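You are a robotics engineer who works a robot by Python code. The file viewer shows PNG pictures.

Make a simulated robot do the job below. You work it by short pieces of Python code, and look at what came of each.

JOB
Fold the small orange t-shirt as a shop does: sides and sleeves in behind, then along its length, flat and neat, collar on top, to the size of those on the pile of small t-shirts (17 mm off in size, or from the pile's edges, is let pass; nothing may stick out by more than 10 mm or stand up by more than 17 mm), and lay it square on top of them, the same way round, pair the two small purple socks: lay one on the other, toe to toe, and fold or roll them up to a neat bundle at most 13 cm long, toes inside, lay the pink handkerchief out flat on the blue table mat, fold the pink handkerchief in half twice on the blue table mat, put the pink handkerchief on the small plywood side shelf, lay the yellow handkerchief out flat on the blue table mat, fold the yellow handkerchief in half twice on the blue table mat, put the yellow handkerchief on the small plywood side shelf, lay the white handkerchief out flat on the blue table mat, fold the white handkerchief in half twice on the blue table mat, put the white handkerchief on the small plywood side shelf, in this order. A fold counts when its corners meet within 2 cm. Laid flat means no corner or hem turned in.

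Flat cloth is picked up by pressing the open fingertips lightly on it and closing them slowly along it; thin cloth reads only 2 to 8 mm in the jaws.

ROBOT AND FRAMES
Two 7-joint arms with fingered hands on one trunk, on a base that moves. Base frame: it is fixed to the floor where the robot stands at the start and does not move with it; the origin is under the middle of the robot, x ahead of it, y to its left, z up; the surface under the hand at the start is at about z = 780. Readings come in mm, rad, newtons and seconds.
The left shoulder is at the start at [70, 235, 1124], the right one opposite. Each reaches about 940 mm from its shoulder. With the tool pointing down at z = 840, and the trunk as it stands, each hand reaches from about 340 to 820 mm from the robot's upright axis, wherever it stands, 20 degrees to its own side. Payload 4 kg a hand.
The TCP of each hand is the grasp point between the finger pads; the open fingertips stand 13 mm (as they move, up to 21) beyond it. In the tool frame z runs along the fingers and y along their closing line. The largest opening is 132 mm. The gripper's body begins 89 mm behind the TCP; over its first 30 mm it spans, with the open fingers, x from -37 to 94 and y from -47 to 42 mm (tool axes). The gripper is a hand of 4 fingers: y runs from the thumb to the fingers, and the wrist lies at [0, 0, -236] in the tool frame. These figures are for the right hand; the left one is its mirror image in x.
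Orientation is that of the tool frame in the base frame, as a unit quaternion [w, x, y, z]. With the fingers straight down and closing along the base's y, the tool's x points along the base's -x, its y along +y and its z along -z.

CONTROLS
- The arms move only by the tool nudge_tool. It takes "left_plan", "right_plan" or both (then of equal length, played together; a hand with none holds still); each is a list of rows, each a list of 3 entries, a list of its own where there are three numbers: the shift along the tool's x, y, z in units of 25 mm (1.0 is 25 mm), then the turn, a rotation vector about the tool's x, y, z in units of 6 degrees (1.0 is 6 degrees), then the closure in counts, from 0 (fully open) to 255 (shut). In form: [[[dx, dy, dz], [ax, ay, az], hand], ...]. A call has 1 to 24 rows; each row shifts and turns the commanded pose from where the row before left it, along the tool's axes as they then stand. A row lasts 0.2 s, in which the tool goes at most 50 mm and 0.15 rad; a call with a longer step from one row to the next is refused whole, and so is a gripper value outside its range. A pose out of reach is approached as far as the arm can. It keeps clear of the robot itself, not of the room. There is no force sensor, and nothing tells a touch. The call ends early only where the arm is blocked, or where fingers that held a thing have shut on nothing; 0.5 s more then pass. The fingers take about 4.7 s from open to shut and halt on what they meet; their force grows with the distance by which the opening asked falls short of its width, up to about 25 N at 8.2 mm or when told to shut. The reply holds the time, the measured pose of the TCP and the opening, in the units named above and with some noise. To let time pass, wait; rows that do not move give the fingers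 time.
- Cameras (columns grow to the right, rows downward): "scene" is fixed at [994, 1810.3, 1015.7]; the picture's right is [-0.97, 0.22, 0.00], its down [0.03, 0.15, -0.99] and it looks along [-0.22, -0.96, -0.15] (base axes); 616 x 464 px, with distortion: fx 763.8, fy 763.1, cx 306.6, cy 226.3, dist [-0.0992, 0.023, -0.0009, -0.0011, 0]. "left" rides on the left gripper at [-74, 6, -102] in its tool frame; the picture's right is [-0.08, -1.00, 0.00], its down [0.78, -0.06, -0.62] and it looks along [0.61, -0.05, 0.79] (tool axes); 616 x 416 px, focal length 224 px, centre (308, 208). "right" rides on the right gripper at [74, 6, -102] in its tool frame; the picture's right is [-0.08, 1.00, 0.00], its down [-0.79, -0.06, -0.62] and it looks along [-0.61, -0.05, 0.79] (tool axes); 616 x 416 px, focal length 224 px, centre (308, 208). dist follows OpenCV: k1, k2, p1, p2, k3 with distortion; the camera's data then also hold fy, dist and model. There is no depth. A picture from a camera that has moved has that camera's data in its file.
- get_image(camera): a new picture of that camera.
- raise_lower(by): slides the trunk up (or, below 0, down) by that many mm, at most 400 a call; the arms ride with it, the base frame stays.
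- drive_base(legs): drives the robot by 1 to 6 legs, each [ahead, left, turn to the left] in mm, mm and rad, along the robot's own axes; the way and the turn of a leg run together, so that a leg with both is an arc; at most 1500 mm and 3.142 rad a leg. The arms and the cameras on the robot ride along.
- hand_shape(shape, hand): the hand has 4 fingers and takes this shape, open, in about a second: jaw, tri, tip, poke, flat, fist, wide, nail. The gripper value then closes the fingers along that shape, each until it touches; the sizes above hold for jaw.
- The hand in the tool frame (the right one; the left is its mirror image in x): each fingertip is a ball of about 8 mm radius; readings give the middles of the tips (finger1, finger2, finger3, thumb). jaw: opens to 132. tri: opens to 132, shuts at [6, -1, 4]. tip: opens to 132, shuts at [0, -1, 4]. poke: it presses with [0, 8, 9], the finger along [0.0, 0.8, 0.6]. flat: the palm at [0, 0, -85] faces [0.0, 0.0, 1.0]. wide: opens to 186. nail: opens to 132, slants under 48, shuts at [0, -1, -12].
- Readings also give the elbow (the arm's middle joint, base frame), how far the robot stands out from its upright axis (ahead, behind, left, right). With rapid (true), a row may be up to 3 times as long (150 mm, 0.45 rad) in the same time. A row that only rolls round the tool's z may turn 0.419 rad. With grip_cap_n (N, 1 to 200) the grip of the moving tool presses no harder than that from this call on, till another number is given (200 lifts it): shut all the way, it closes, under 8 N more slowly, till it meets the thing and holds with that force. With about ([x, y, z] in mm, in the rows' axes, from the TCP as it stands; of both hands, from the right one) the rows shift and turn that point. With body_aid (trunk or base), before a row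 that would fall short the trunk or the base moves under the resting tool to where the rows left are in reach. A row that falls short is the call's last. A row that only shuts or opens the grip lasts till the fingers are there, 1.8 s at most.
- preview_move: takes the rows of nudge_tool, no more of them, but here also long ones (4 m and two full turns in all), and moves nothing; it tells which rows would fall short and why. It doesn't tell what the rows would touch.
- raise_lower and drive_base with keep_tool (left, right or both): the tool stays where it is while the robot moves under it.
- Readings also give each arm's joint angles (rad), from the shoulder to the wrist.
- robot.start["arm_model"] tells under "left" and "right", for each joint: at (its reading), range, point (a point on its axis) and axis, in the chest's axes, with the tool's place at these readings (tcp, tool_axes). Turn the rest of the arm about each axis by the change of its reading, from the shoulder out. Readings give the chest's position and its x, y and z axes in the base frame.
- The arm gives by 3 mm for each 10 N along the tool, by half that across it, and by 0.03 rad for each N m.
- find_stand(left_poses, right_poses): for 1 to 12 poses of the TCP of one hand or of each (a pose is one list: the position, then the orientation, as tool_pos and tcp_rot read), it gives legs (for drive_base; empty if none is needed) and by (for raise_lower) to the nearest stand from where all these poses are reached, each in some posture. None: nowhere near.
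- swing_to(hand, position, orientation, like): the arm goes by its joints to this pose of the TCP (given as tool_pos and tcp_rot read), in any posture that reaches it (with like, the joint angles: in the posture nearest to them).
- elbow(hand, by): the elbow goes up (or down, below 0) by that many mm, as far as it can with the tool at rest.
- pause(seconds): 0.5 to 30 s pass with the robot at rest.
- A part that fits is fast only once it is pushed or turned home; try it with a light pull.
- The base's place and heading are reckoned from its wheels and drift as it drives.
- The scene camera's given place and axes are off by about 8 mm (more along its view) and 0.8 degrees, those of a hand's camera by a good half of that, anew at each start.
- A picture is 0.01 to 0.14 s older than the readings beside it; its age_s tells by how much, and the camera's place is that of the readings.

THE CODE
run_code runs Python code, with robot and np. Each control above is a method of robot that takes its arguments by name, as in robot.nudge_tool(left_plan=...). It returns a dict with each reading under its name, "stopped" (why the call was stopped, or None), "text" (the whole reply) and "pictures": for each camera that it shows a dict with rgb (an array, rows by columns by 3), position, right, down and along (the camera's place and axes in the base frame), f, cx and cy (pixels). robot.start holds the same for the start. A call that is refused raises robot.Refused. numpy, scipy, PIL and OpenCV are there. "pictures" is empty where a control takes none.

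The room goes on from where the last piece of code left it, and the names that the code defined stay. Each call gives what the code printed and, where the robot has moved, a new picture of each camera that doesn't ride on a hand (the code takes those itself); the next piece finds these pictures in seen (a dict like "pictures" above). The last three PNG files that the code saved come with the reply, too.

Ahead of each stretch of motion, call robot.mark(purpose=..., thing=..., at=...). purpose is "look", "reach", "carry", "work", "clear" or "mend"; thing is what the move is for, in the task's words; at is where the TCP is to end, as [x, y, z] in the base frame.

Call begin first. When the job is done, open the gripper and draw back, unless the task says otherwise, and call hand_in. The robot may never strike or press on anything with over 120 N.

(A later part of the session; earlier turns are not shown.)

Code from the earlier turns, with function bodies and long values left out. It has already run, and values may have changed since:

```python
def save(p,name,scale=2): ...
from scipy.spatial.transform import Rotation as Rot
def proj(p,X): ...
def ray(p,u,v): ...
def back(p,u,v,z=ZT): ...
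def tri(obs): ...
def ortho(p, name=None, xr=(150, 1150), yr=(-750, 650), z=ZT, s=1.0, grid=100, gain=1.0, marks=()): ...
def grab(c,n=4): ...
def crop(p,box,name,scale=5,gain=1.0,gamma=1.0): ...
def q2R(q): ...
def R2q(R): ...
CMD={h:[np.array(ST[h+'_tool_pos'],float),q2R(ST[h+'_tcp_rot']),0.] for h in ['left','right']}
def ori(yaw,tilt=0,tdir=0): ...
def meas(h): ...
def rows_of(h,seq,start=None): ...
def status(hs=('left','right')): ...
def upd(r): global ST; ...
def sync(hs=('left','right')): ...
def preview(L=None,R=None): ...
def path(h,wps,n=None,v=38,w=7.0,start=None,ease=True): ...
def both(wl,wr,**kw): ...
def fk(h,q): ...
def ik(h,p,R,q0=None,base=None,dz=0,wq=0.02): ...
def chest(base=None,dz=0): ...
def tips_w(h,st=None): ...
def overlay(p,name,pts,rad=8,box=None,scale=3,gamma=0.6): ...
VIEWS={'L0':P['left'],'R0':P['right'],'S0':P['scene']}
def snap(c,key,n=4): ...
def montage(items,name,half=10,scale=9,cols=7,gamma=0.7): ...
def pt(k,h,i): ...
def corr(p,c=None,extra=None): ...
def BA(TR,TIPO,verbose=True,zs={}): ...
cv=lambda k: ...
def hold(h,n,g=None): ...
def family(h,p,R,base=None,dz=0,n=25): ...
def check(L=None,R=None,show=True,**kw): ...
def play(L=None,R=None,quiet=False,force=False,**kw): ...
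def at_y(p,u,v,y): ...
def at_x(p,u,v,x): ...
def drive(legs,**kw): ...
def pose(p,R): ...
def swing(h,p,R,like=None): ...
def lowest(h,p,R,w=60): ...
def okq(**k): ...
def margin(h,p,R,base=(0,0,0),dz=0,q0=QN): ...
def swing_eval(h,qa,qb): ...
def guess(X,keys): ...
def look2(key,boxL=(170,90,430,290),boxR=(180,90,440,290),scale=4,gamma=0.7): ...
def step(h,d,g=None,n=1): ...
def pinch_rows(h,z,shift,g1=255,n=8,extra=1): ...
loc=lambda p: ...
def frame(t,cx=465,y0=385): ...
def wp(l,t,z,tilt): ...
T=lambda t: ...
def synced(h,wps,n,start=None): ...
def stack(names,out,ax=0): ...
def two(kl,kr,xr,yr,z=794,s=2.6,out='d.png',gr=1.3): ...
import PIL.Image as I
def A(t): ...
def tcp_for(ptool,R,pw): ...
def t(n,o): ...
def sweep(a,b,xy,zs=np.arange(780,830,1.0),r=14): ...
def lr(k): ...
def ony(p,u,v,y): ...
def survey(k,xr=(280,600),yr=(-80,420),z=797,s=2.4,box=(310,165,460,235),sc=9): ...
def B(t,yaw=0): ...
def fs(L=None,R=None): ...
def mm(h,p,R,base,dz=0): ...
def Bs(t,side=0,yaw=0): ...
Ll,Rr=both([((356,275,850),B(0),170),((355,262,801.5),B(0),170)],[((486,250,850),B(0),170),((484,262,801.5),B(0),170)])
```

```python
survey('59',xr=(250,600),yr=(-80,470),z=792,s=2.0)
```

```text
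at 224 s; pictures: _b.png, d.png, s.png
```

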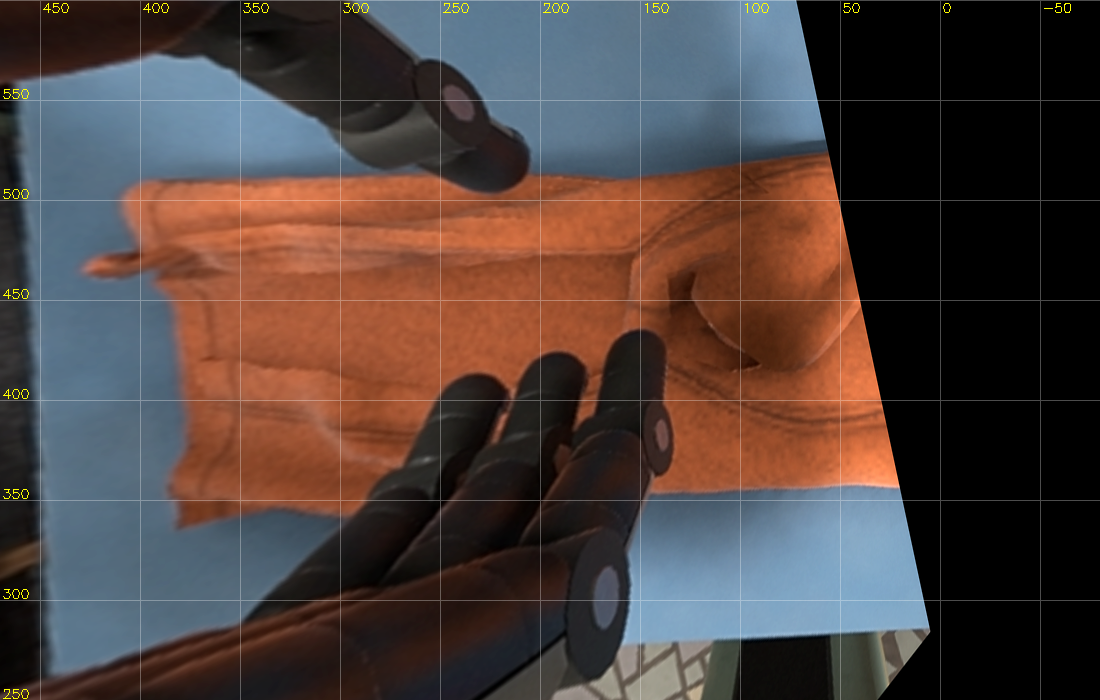

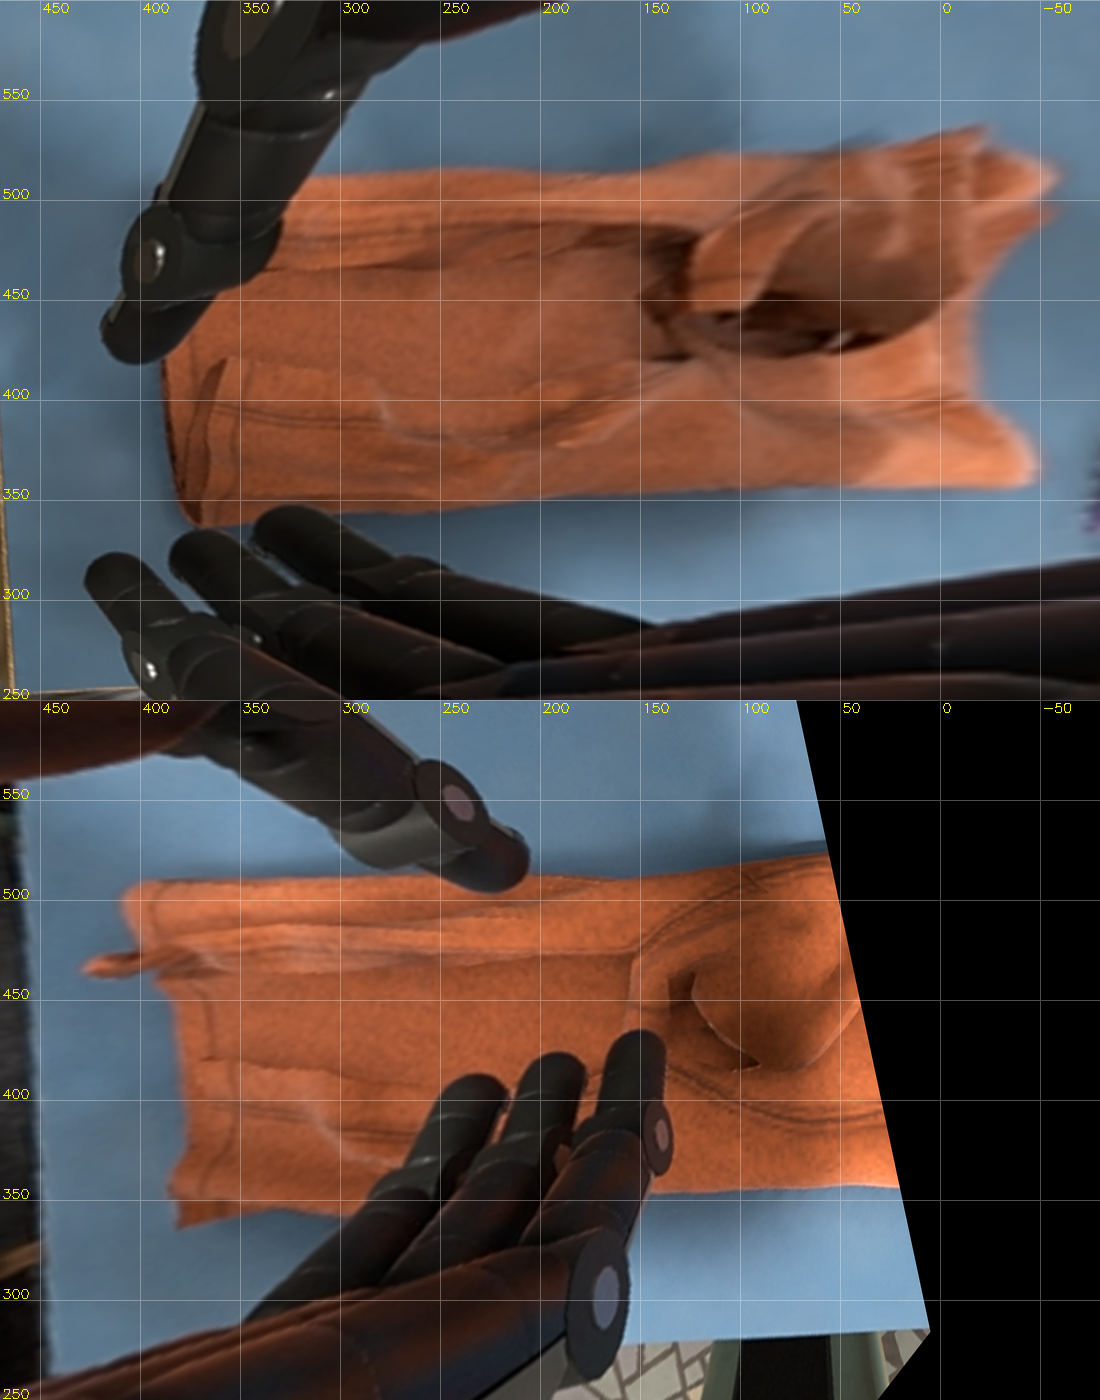

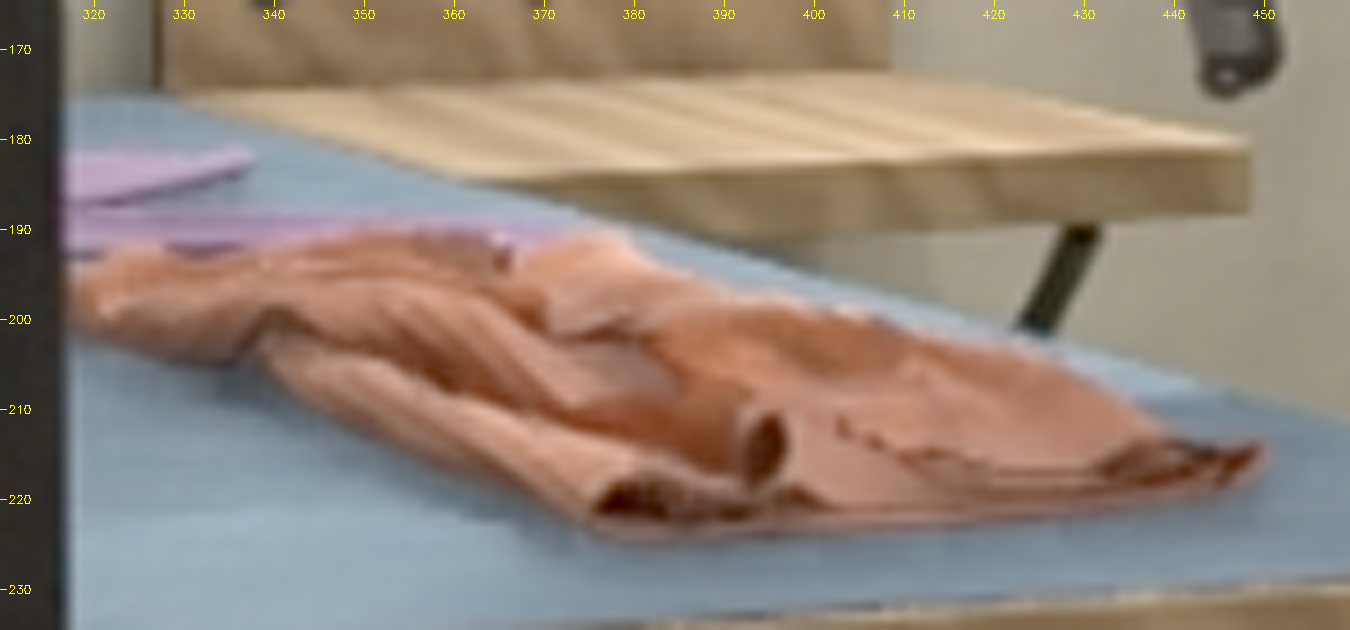

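```python
robot.mark(purpose='work',thing='small orange t-shirt (pat the side flaps flat)',at=[486,262,801])
Ll,Rr=both([((361,278,850),B(0),170),((361,264,800.5),B(0),170)],[((487,250,850),B(0),170),((487,262,801),B(0),170)])
play(L=Ll+Ll[-1:],R=Rr+Rr[-1:])
snap('scene','S60',n=8); crop(VIEWS['S60'],(310,165,460,235),'s0.png',scale=7,gamma=0.6)
robot.mark(purpose='reach',thing='small orange t-shirt (hem corners)',at=[486,364,850])
Ll,Rr=both([((361,275,835),B(0),170),((361,354,850),B(0),170)],[((487,275,835),B(0),170),((486,364,850),B(0),170)])
play(L=Ll,R=Rr)
snap('left','L61',n=6); snap('right','R61',n=6); snap('scene','S61',n=12)
two('L61','R61',(280,600),(150,450),z=792,s=2.6)
crop(VIEWS['S61'],(310,165,460,235),'s.png',scale=7,gamma=0.6)
I.fromarray(np.vstack([np.array(I.open('s0.png').convert('RGB')),np.array(I.open('s.png').convert('RGB'))])).save('s2.png')
lr('61')
```

```text
left pos [360.5 264.3 800.7] err [-0.5  0.3  0.2] rot err deg [-0.1 -0.2  0.1] w 43.4 g 170 
   q [1.726, 0.307, -2.011, 2.115, -1.157, -0.086, 1.487] elbow [307.0, 515.0, 1234.0] 
   tips [[-23.5, 29.6, 5.0], [-0.3, 29.4, 5.3], [23.6, 30.1, 4.9], [-0.1, -31.7, 3.7]]
right pos [487.8 261.7 802.4] err [ 0.8 -0.3  1.4] rot err deg [-0.1  0.  -0.2] w 43.4 g 170 
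   q [1.855, -0.016, -2.211, 1.585, -0.925, 0.262, -1.265] elbow [447.0, 15.9, 1274.0] 
   tips [[22.9, 29.6, 5.5], [0.2, 29.5, 5.1], [-23.4, 30.4, 6.5], [0.2, -30.9, 4.6]]
t 227.4 base [-2.9, 104.9, 0.273] chest [14.4, 107.5, 1195.4] stopped None
left pos [360.8 354.7 849.9] err [-0.2  0.7 -0.1] rot err deg [-0.2 -0.2  0. ] w 44.8 g 170 
   q [2.201, 0.36, -2.459, 2.243, -0.74, 0.106, 1.391] elbow [247.2, 525.0, 1369.8] 
   tips [[-23.5, 29.6, 5.0], [-0.3, 29.4, 5.3], [23.6, 30.1, 4.9], [0.0, -32.2, 3.5]]
right pos [486.3 364.8 849.7] err [ 0.3  0.8 -0.3] rot err deg [-0.1  0.2  0.2] w 43.8 g 170 
   q [1.854, -0.26, -2.117, 1.218, -1.065, 0.452, -1.347] elbow [407.1, 93.1, 1269.7] 
   tips [[22.9, 29.6, 5.5], [0.5, 28.9, 4.6], [-23.4, 30.4, 6.5], [-0.2, -31.9, 4.3]]
t 230.4 base [-2.9, 104.8, 0.273] chest [14.6, 108.6, 1195.0] stopped None
at 230 s; pictures: scene, s.png, s2.png, lr.png
```

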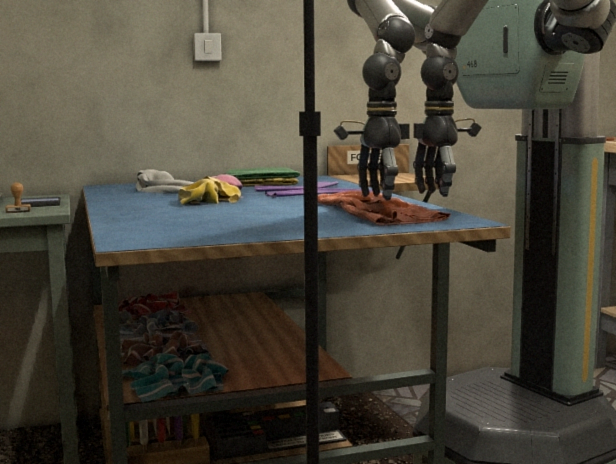

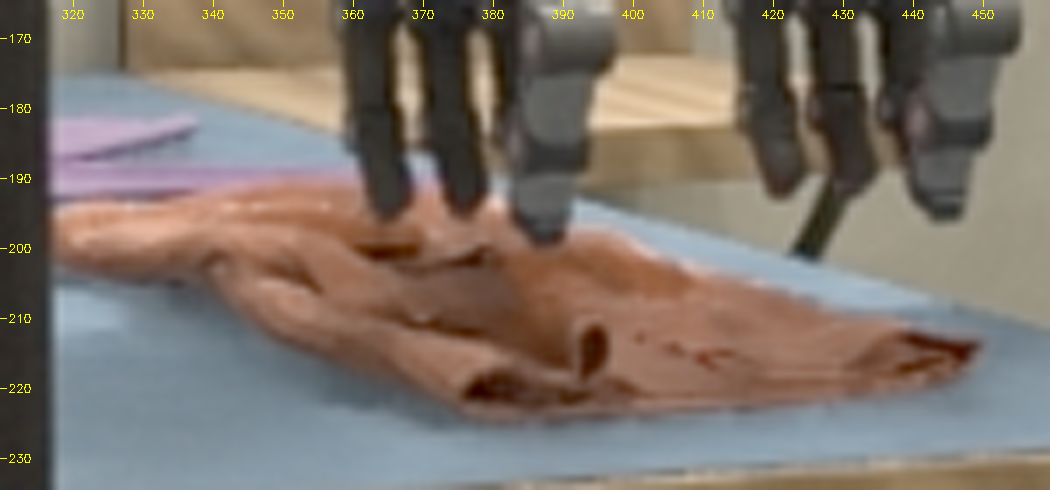

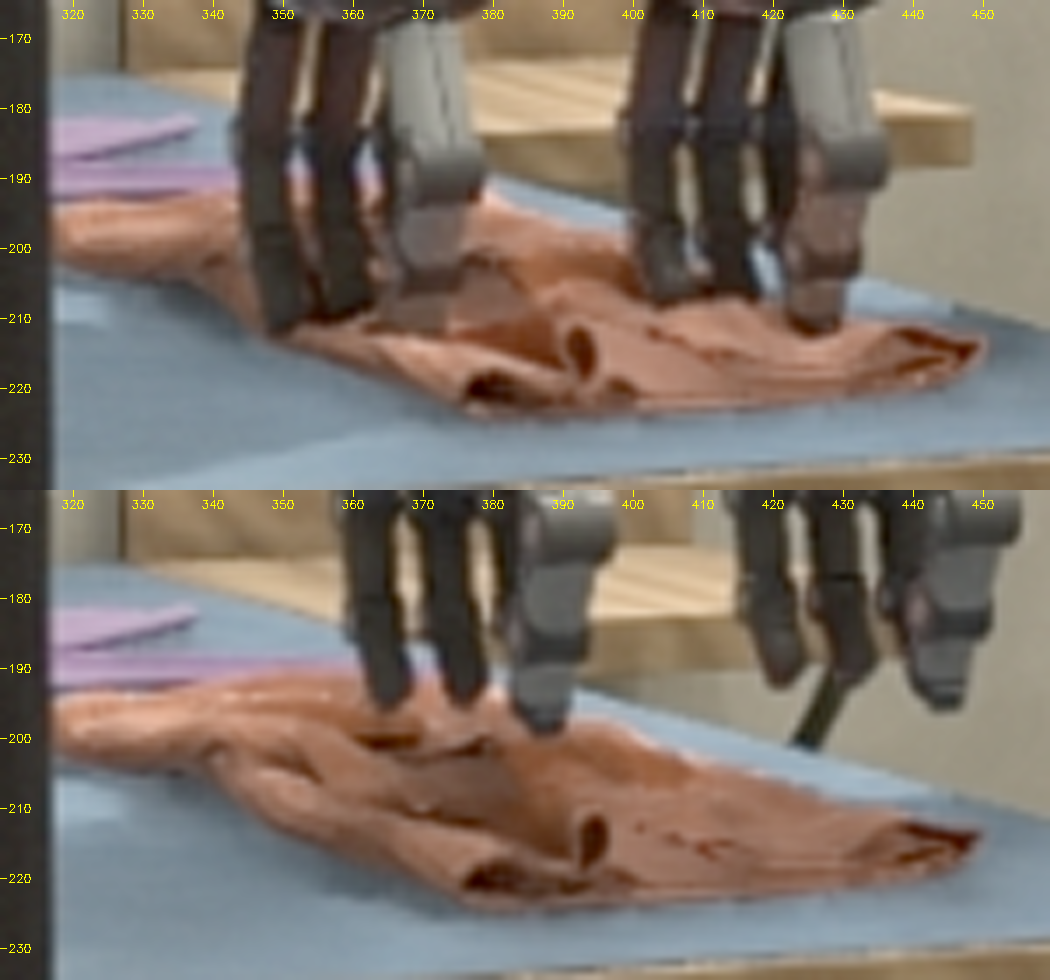

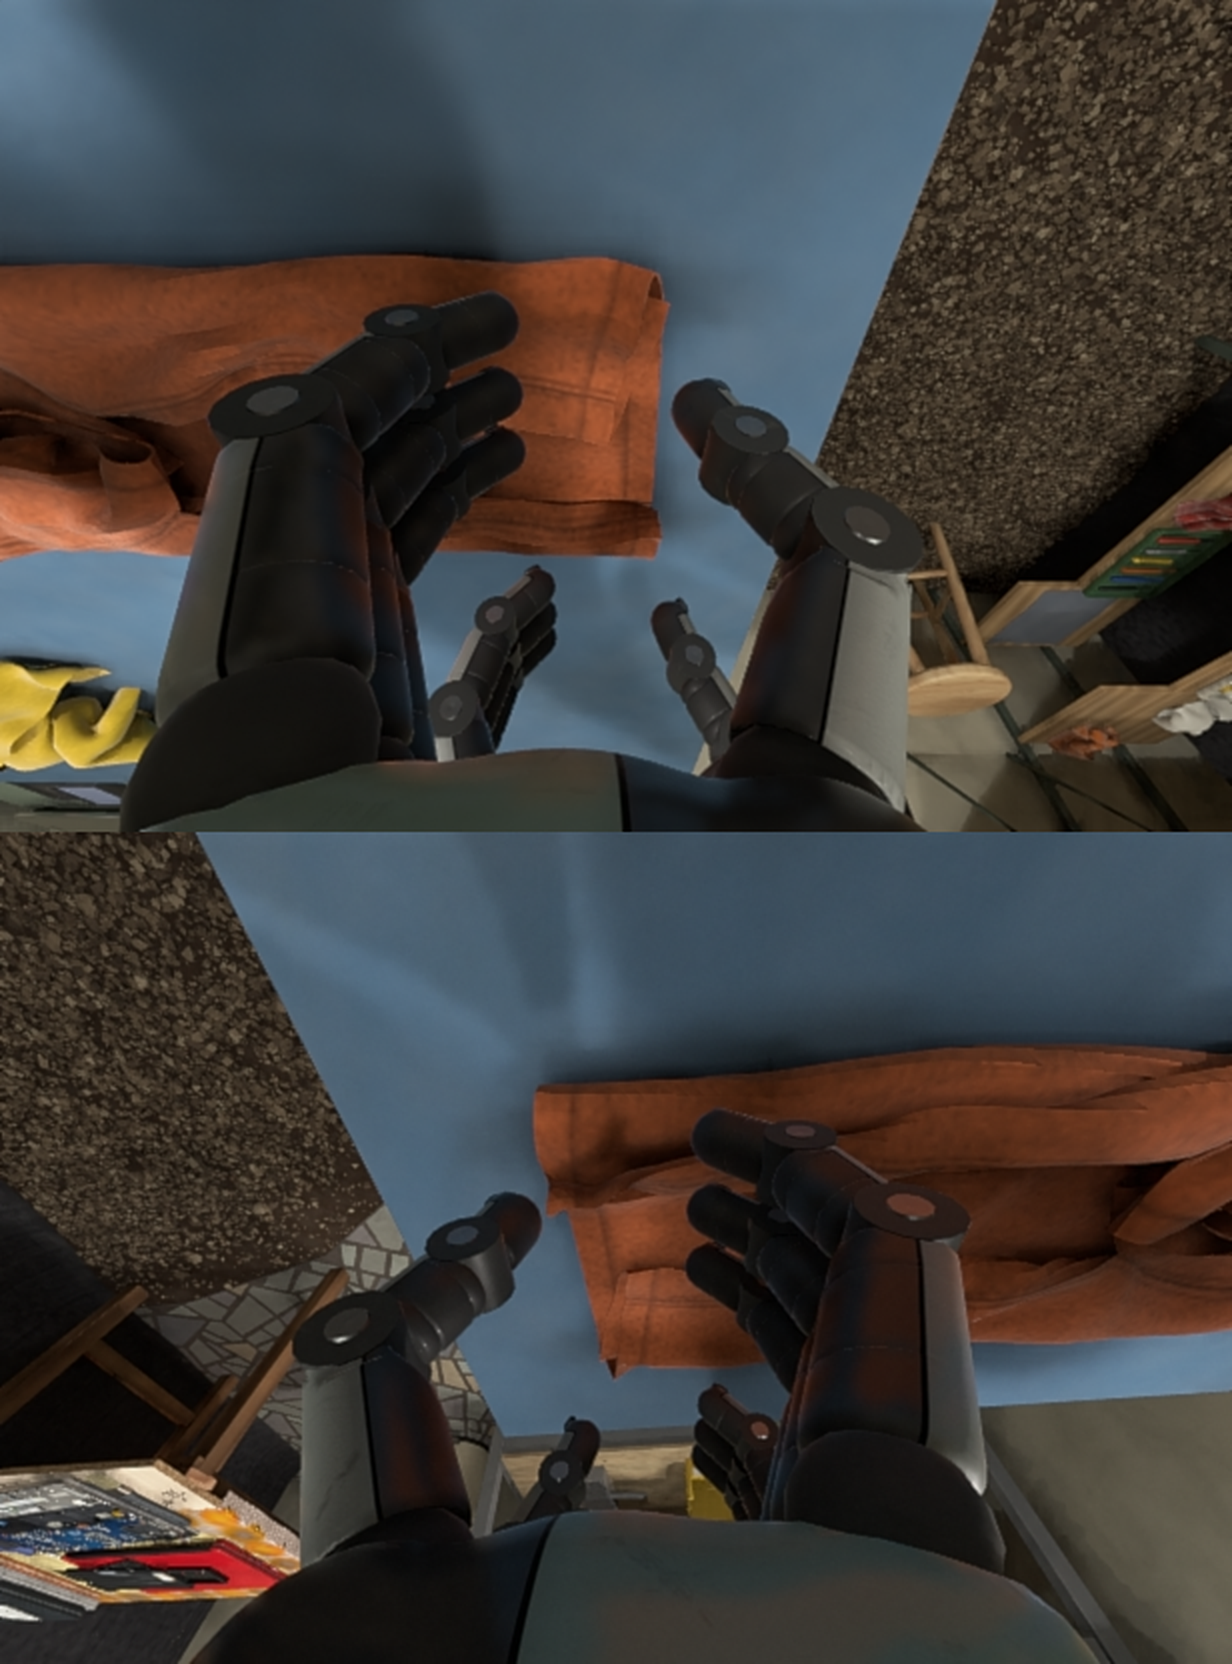

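```python
two('L61','R61',(300,560),(-60,440),z=790,s=2.4)
```

```text
at 230 s; pictures: _a.png, _b.png, d.png
```

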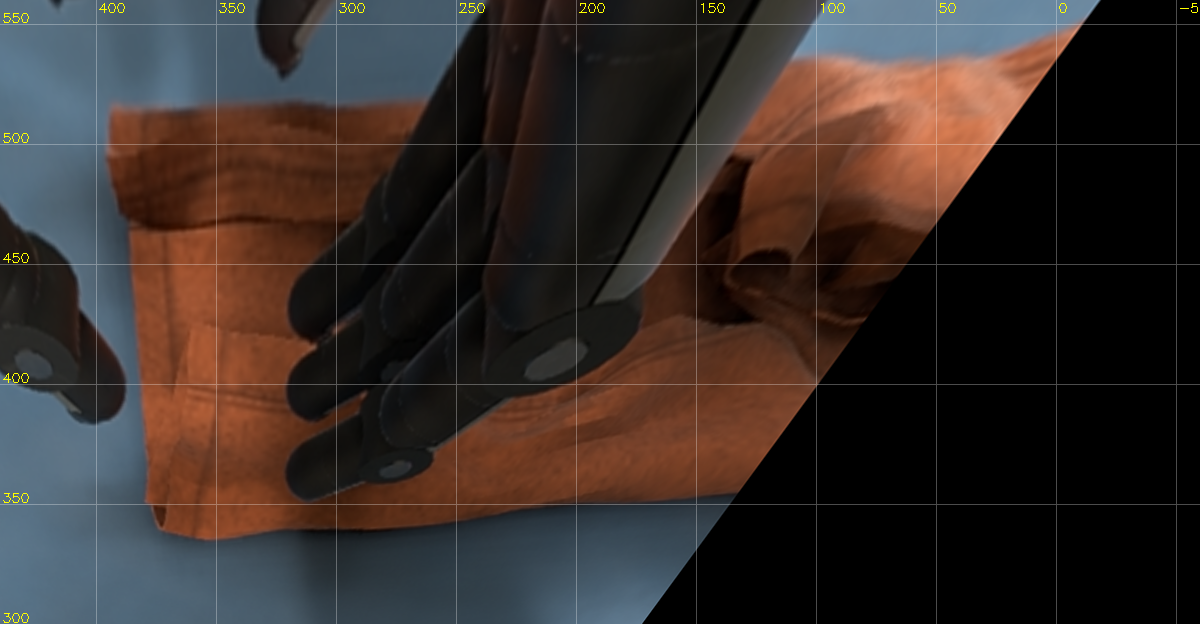

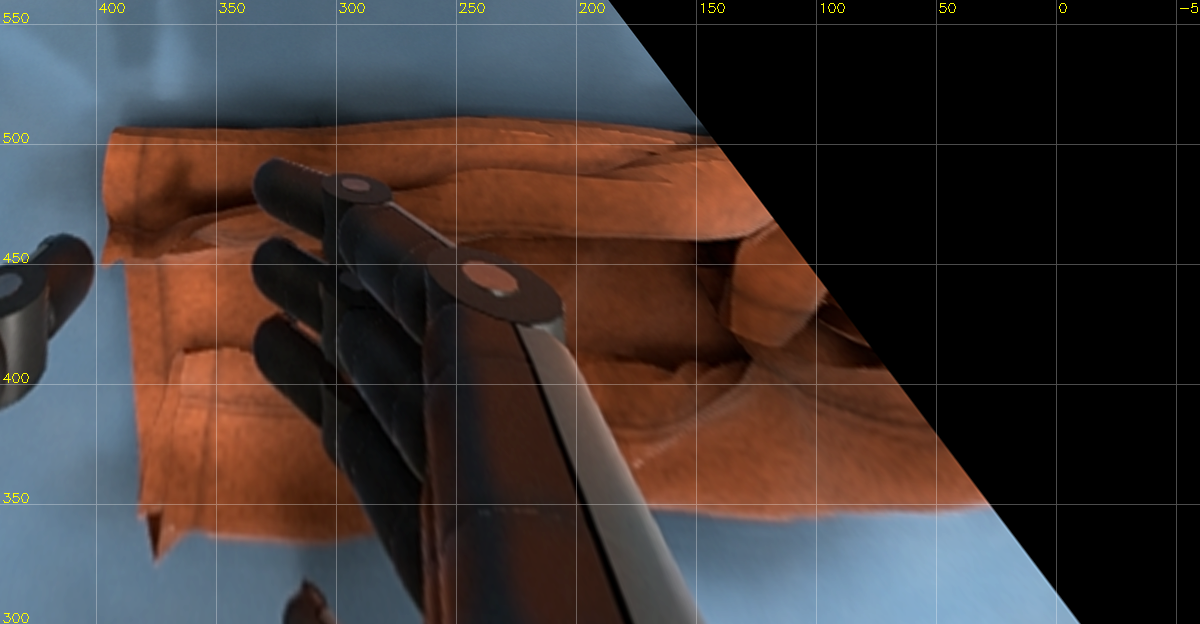

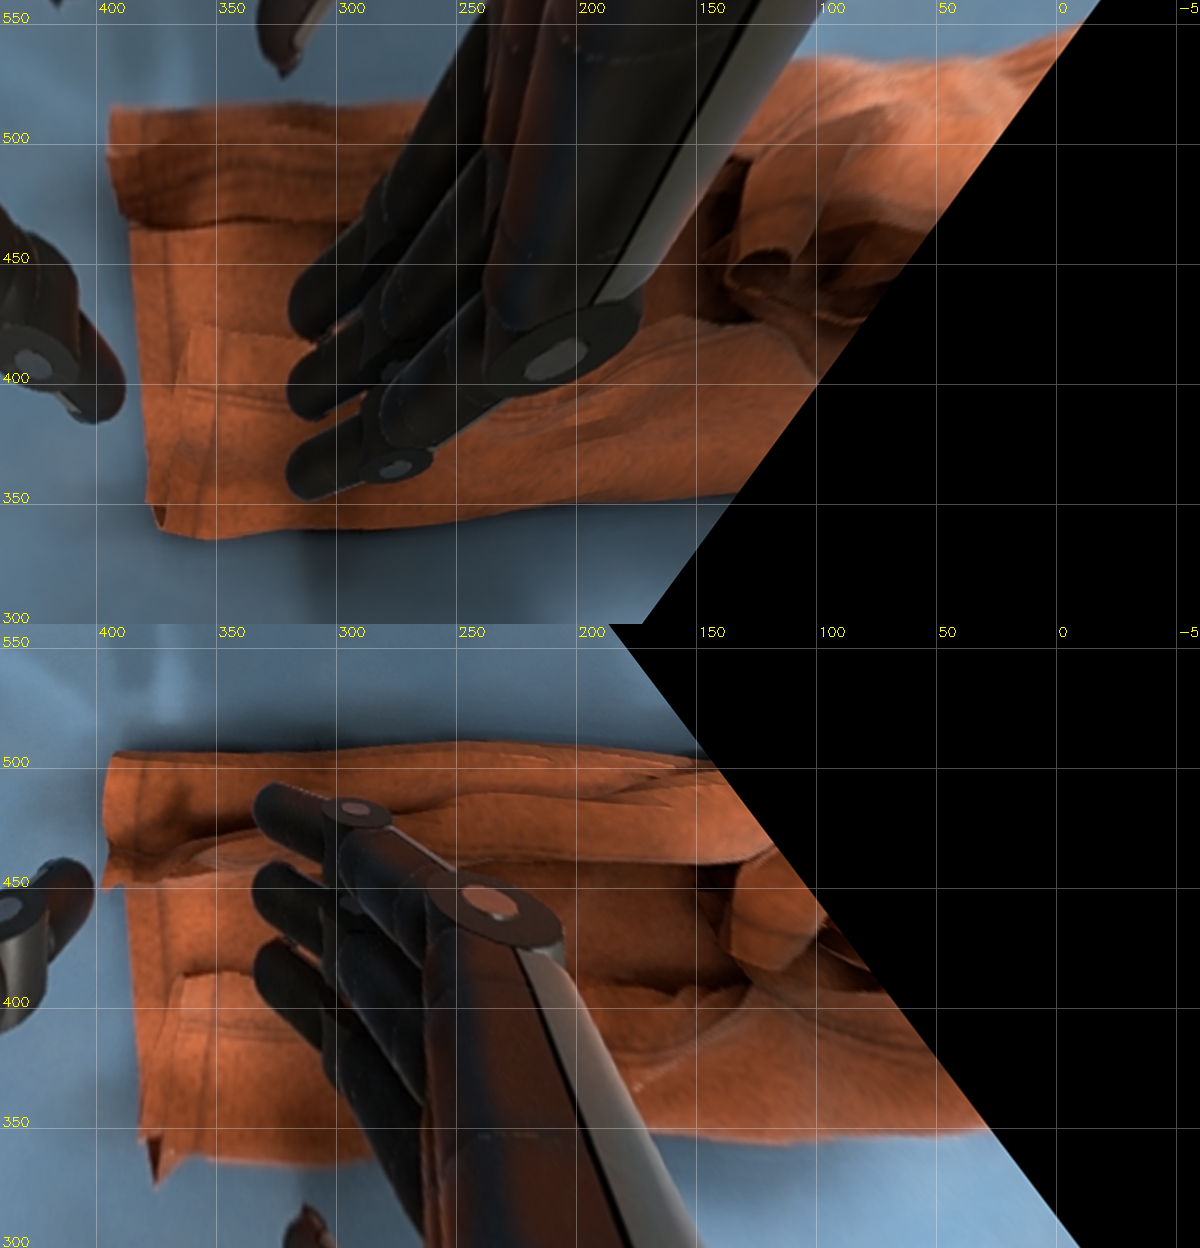

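```python
robot.mark(purpose='work',thing='small orange t-shirt (pinch the hem corners)',at=[486,349,797])
Ll,Rr=both([((361,356,797),B(-4),170)],[((486,369,797),B(-4),170)],n=5)
play(L=Ll,R=Rr)
play(L=pinch_rows('left',796.8,(0,-20,0),n=8,extra=2),R=pinch_rows('right',796.8,(0,-20,0),n=8,extra=2))
look2('62'); snap('scene','S62',n=8)
crop(VIEWS['S62'],(310,165,460,235),'s.png',scale=8,gamma=0.6)
```

```text
left pos [360.2 356.6 798.5] err [-0.8  0.6  1.5] rot err deg [-0.1 -0.1 -0.1] w 44.8 g 170 
   q [1.995, 0.471, -2.412, 2.173, -0.777, -0.003, 1.255] elbow [253.8, 563.9, 1303.9] 
   tips [[-23.5, 29.6, 5.0], [-0.3, 29.4, 5.3], [23.6, 30.1, 4.9], [0.0, -32.2, 3.5]]
right pos [486.3 369.  799.3] err [0.3 0.  2.3] rot err deg [ 0.1 -0.2  0.1] w 44.1 g 170 
   q [1.623, -0.344, -2.005, 0.934, -1.293, 0.288, -1.569] elbow [397.1, 119.8, 1197.0] 
   tips [[22.9, 29.6, 5.5], [0.3, 30.1, 4.9], [-23.4, 30.4, 6.5], [-0.2, -31.9, 4.3]]
t 232.2 base [-2.9, 104.9, 0.273] chest [14.1, 108.5, 1194.7] stopped None
left pos [359.9 337.9 799. ] err [-1.1  1.9  2.2] rot err deg [-0.  0.  0.] w 5.2 g 255.0 
   q [1.859, 0.522, -2.211, 2.164, -0.958, -0.045, 1.267] elbow [255.8, 576.8, 1263.9] 
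   tips [[-23.5, -0.9, 0.0], [-0.5, 15.0, 5.9], [23.2, 3.0, 2.5], [0.4, -2.9, -1.3]]
right pos [485.3 351.5 798.9] err [-0.7  2.5  2.1] rot err deg [ 0.1 -0.2  0.4] w 8.0 g 255.0 
   q [1.632, -0.271, -1.981, 1.052, -1.288, 0.248, -1.534] elbow [412.1, 99.9, 1201.2] 
   tips [[22.9, 1.4, 1.0], [-0.4, 14.8, 5.4], [-23.5, 5.4, 3.2], [0.3, -3.8, -1.6]]
t 234.9 base [-2.9, 104.9, 0.273] chest [13.5, 109.2, 1194.6] stopped None
at 235 s; pictures: scene, l.png, r.png, s.png
```

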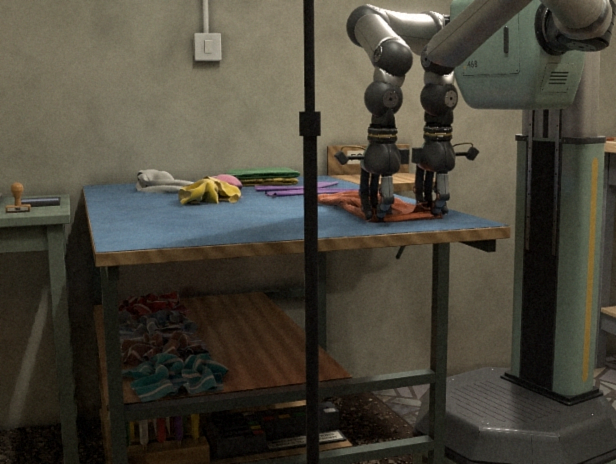

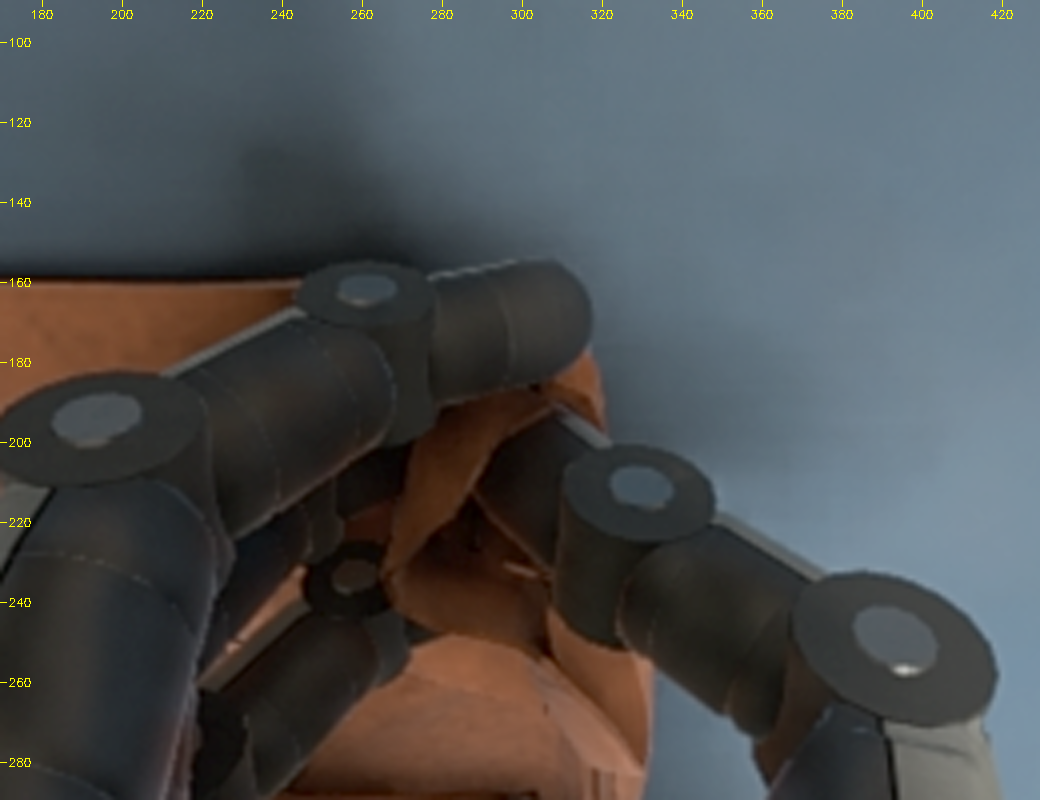

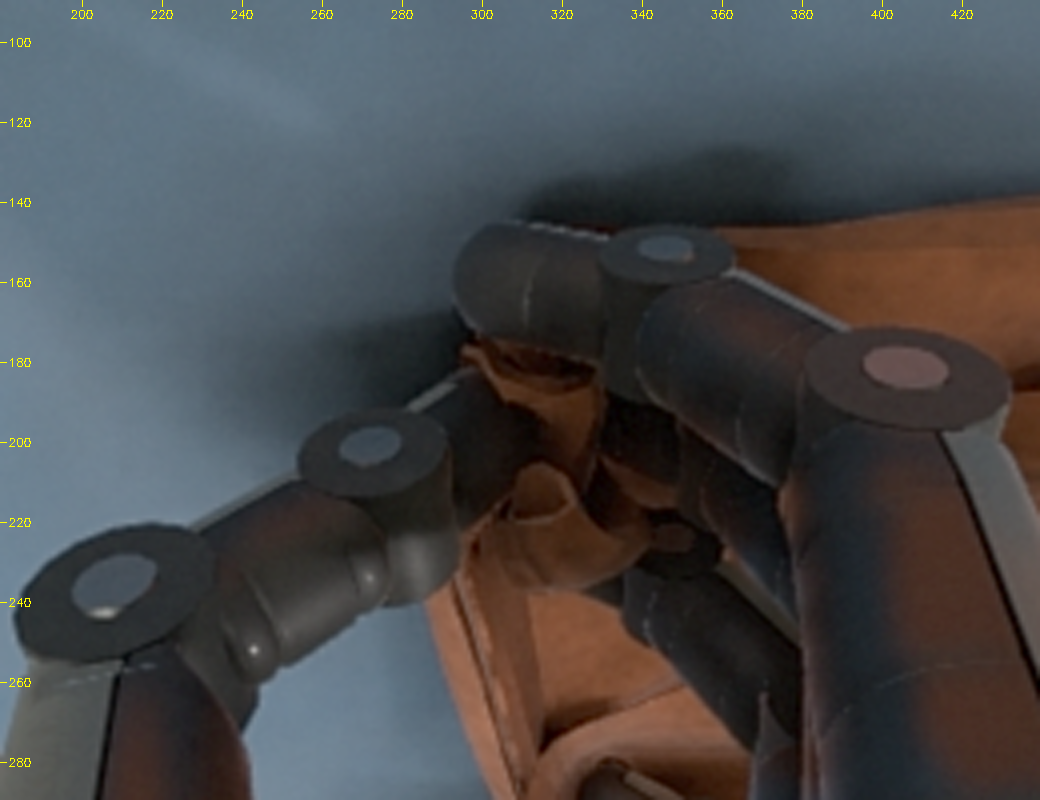

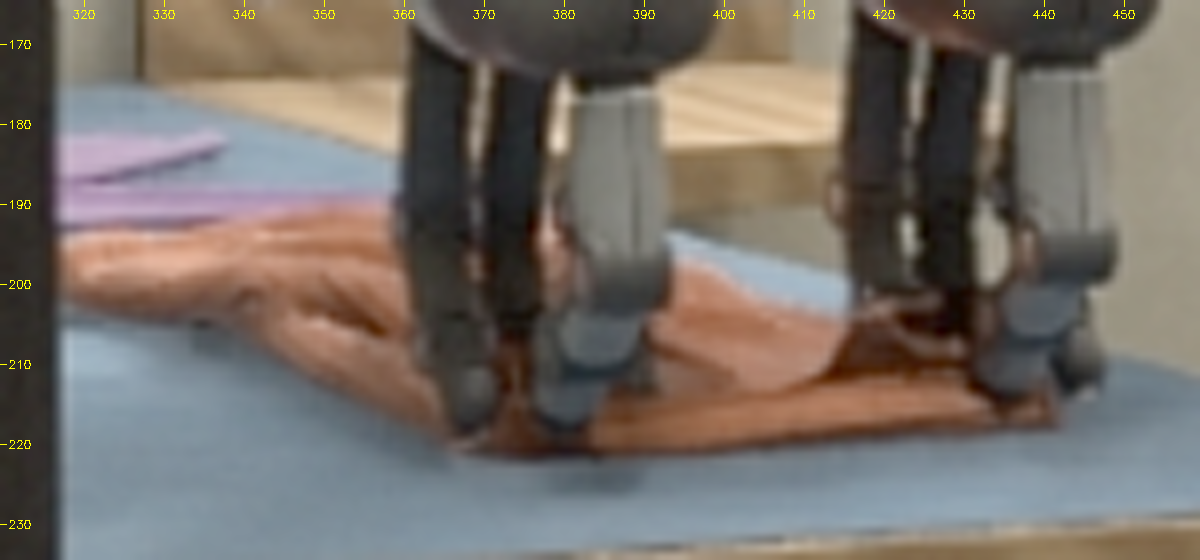

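```python
robot.mark(purpose='work',thing='small orange t-shirt (fold along its length)',at=[492,239,945])
def arc(h,pts,Rs):
    p0=CMD[h][0].copy(); return [(p0+np.array([-0.058*dy,dy,dz]),R,255) for (dy,dz),R in zip(pts,Rs)]
pts=[(-12,40),(-36,82),(-68,120),(-110,148)]; Rs=[B(-4),B(-4),B(-2),B(0)]
Ll=synced('left',arc('left',pts,Rs),n=11); Rr=synced('right',arc('right',pts,Rs),n=11)
play(L=Ll,R=Rr)
snap('left','L63',n=4); snap('right','R63',n=4); snap('scene','S63',n=8)
lr('63'); crop(VIEWS['S63'],(300,110,460,235),'s.png',scale=7,gamma=0.6)
```

```text
left pos [367.4 226.4 945.2] err [0.  0.4 0.4] rot err deg [-0.2 -0.1 -0.2] w 0.0 g 255 
   q [2.11, 0.243, -1.885, 2.175, -1.131, 0.319, 1.644] elbow [277.0, 483.0, 1363.1] 
   tips [[-22.6, -6.2, -0.8], [-0.5, 15.9, 8.4], [23.3, -0.1, 2.5], [0.3, -0.4, -0.1]]
right pos [493.1 238.8 944.8] err [ 0.7 -0.2  0. ] rot err deg [-0.2 -0.2  0.2] w 0.0 g 255 
   q [2.002, 0.162, -1.916, 1.695, -1.251, 0.374, -1.351] elbow [446.0, -43.8, 1330.0] 
   tips [[23.1, -5.4, -0.4], [-0.2, 16.7, 7.9], [-22.4, -2.6, 1.1], [-0.2, 0.8, -1.2]]
t 238.2 base [-2.9, 104.9, 0.273] chest [14.6, 107.4, 1195.4] stopped None
at 238 s; pictures: scene, lr.png, s.png
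```

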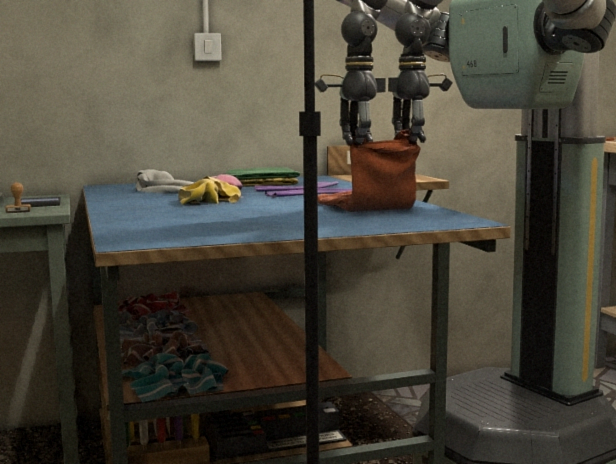

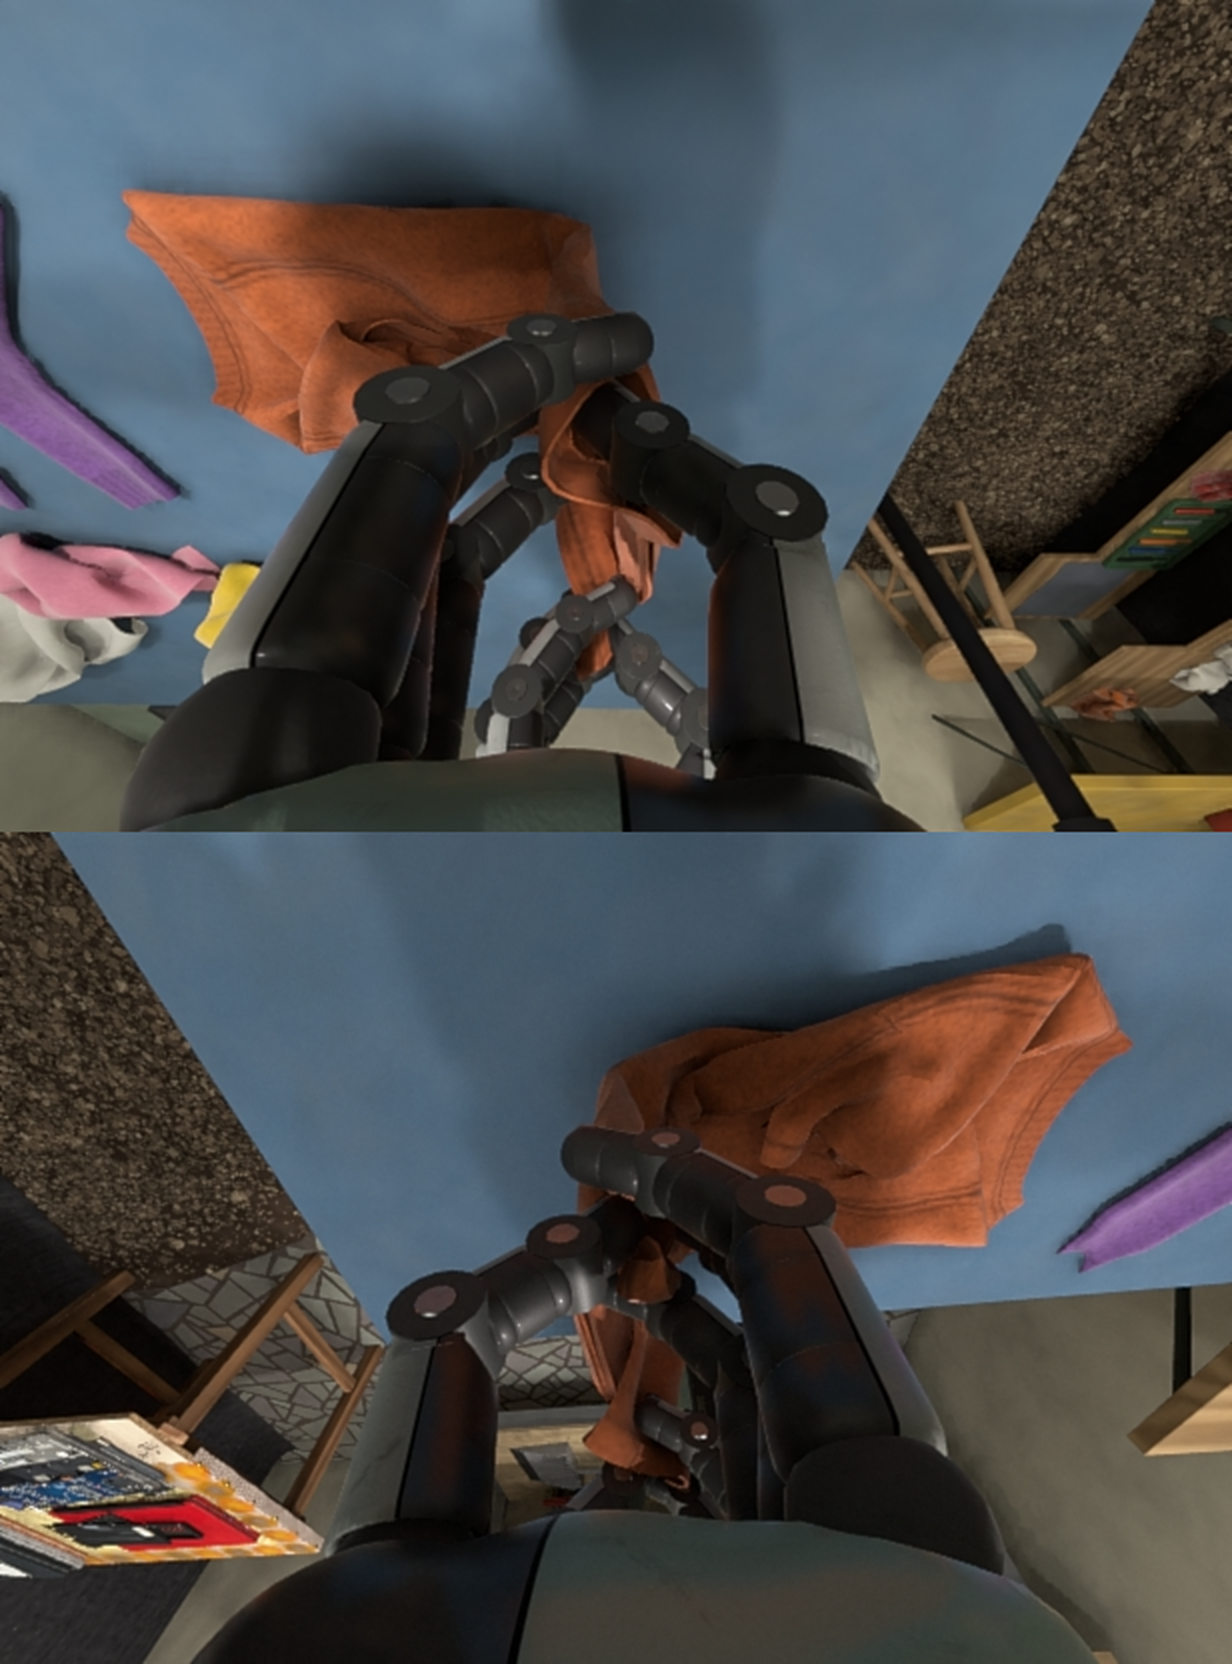

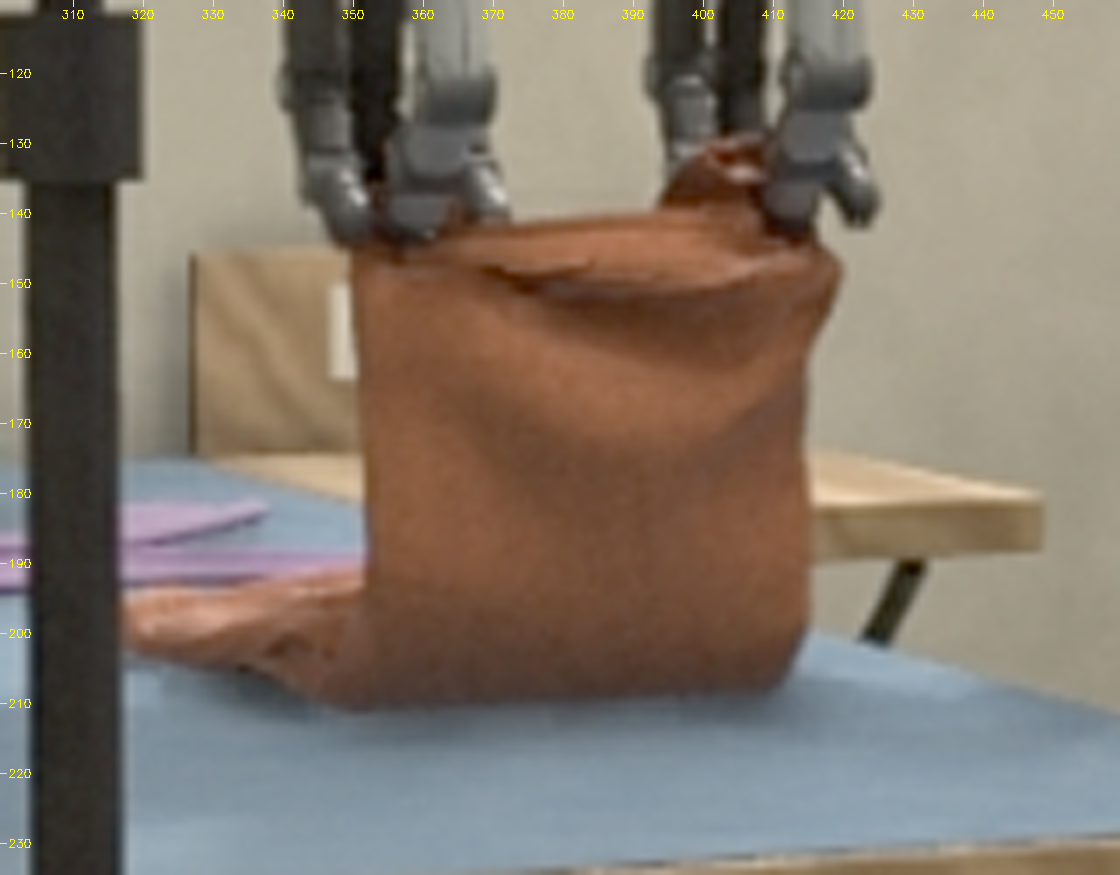

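```python
S=cv('S63')
for uv in [(350,150),(351.5,175),(352,200),(419.5,148),(415,175),(415,198)]: print(uv,ony(S,*uv,230))
two('L63','R63',(300,580),(-80,300),z=795,s=2.6)
```

```text
(350, 150) [507.5 230.  922.9]
(351.5, 175) [504.3 230.  868.5]
(352, 200) [503.3 230.  813.6]
(419.5, 148) [346.2 230.  923.6]
(415, 175) [356.4 230.  863.8]
(415, 198) [355.9 230.  812.1]
at 238 s; pictures: _a.png, _b.png, d.png
```

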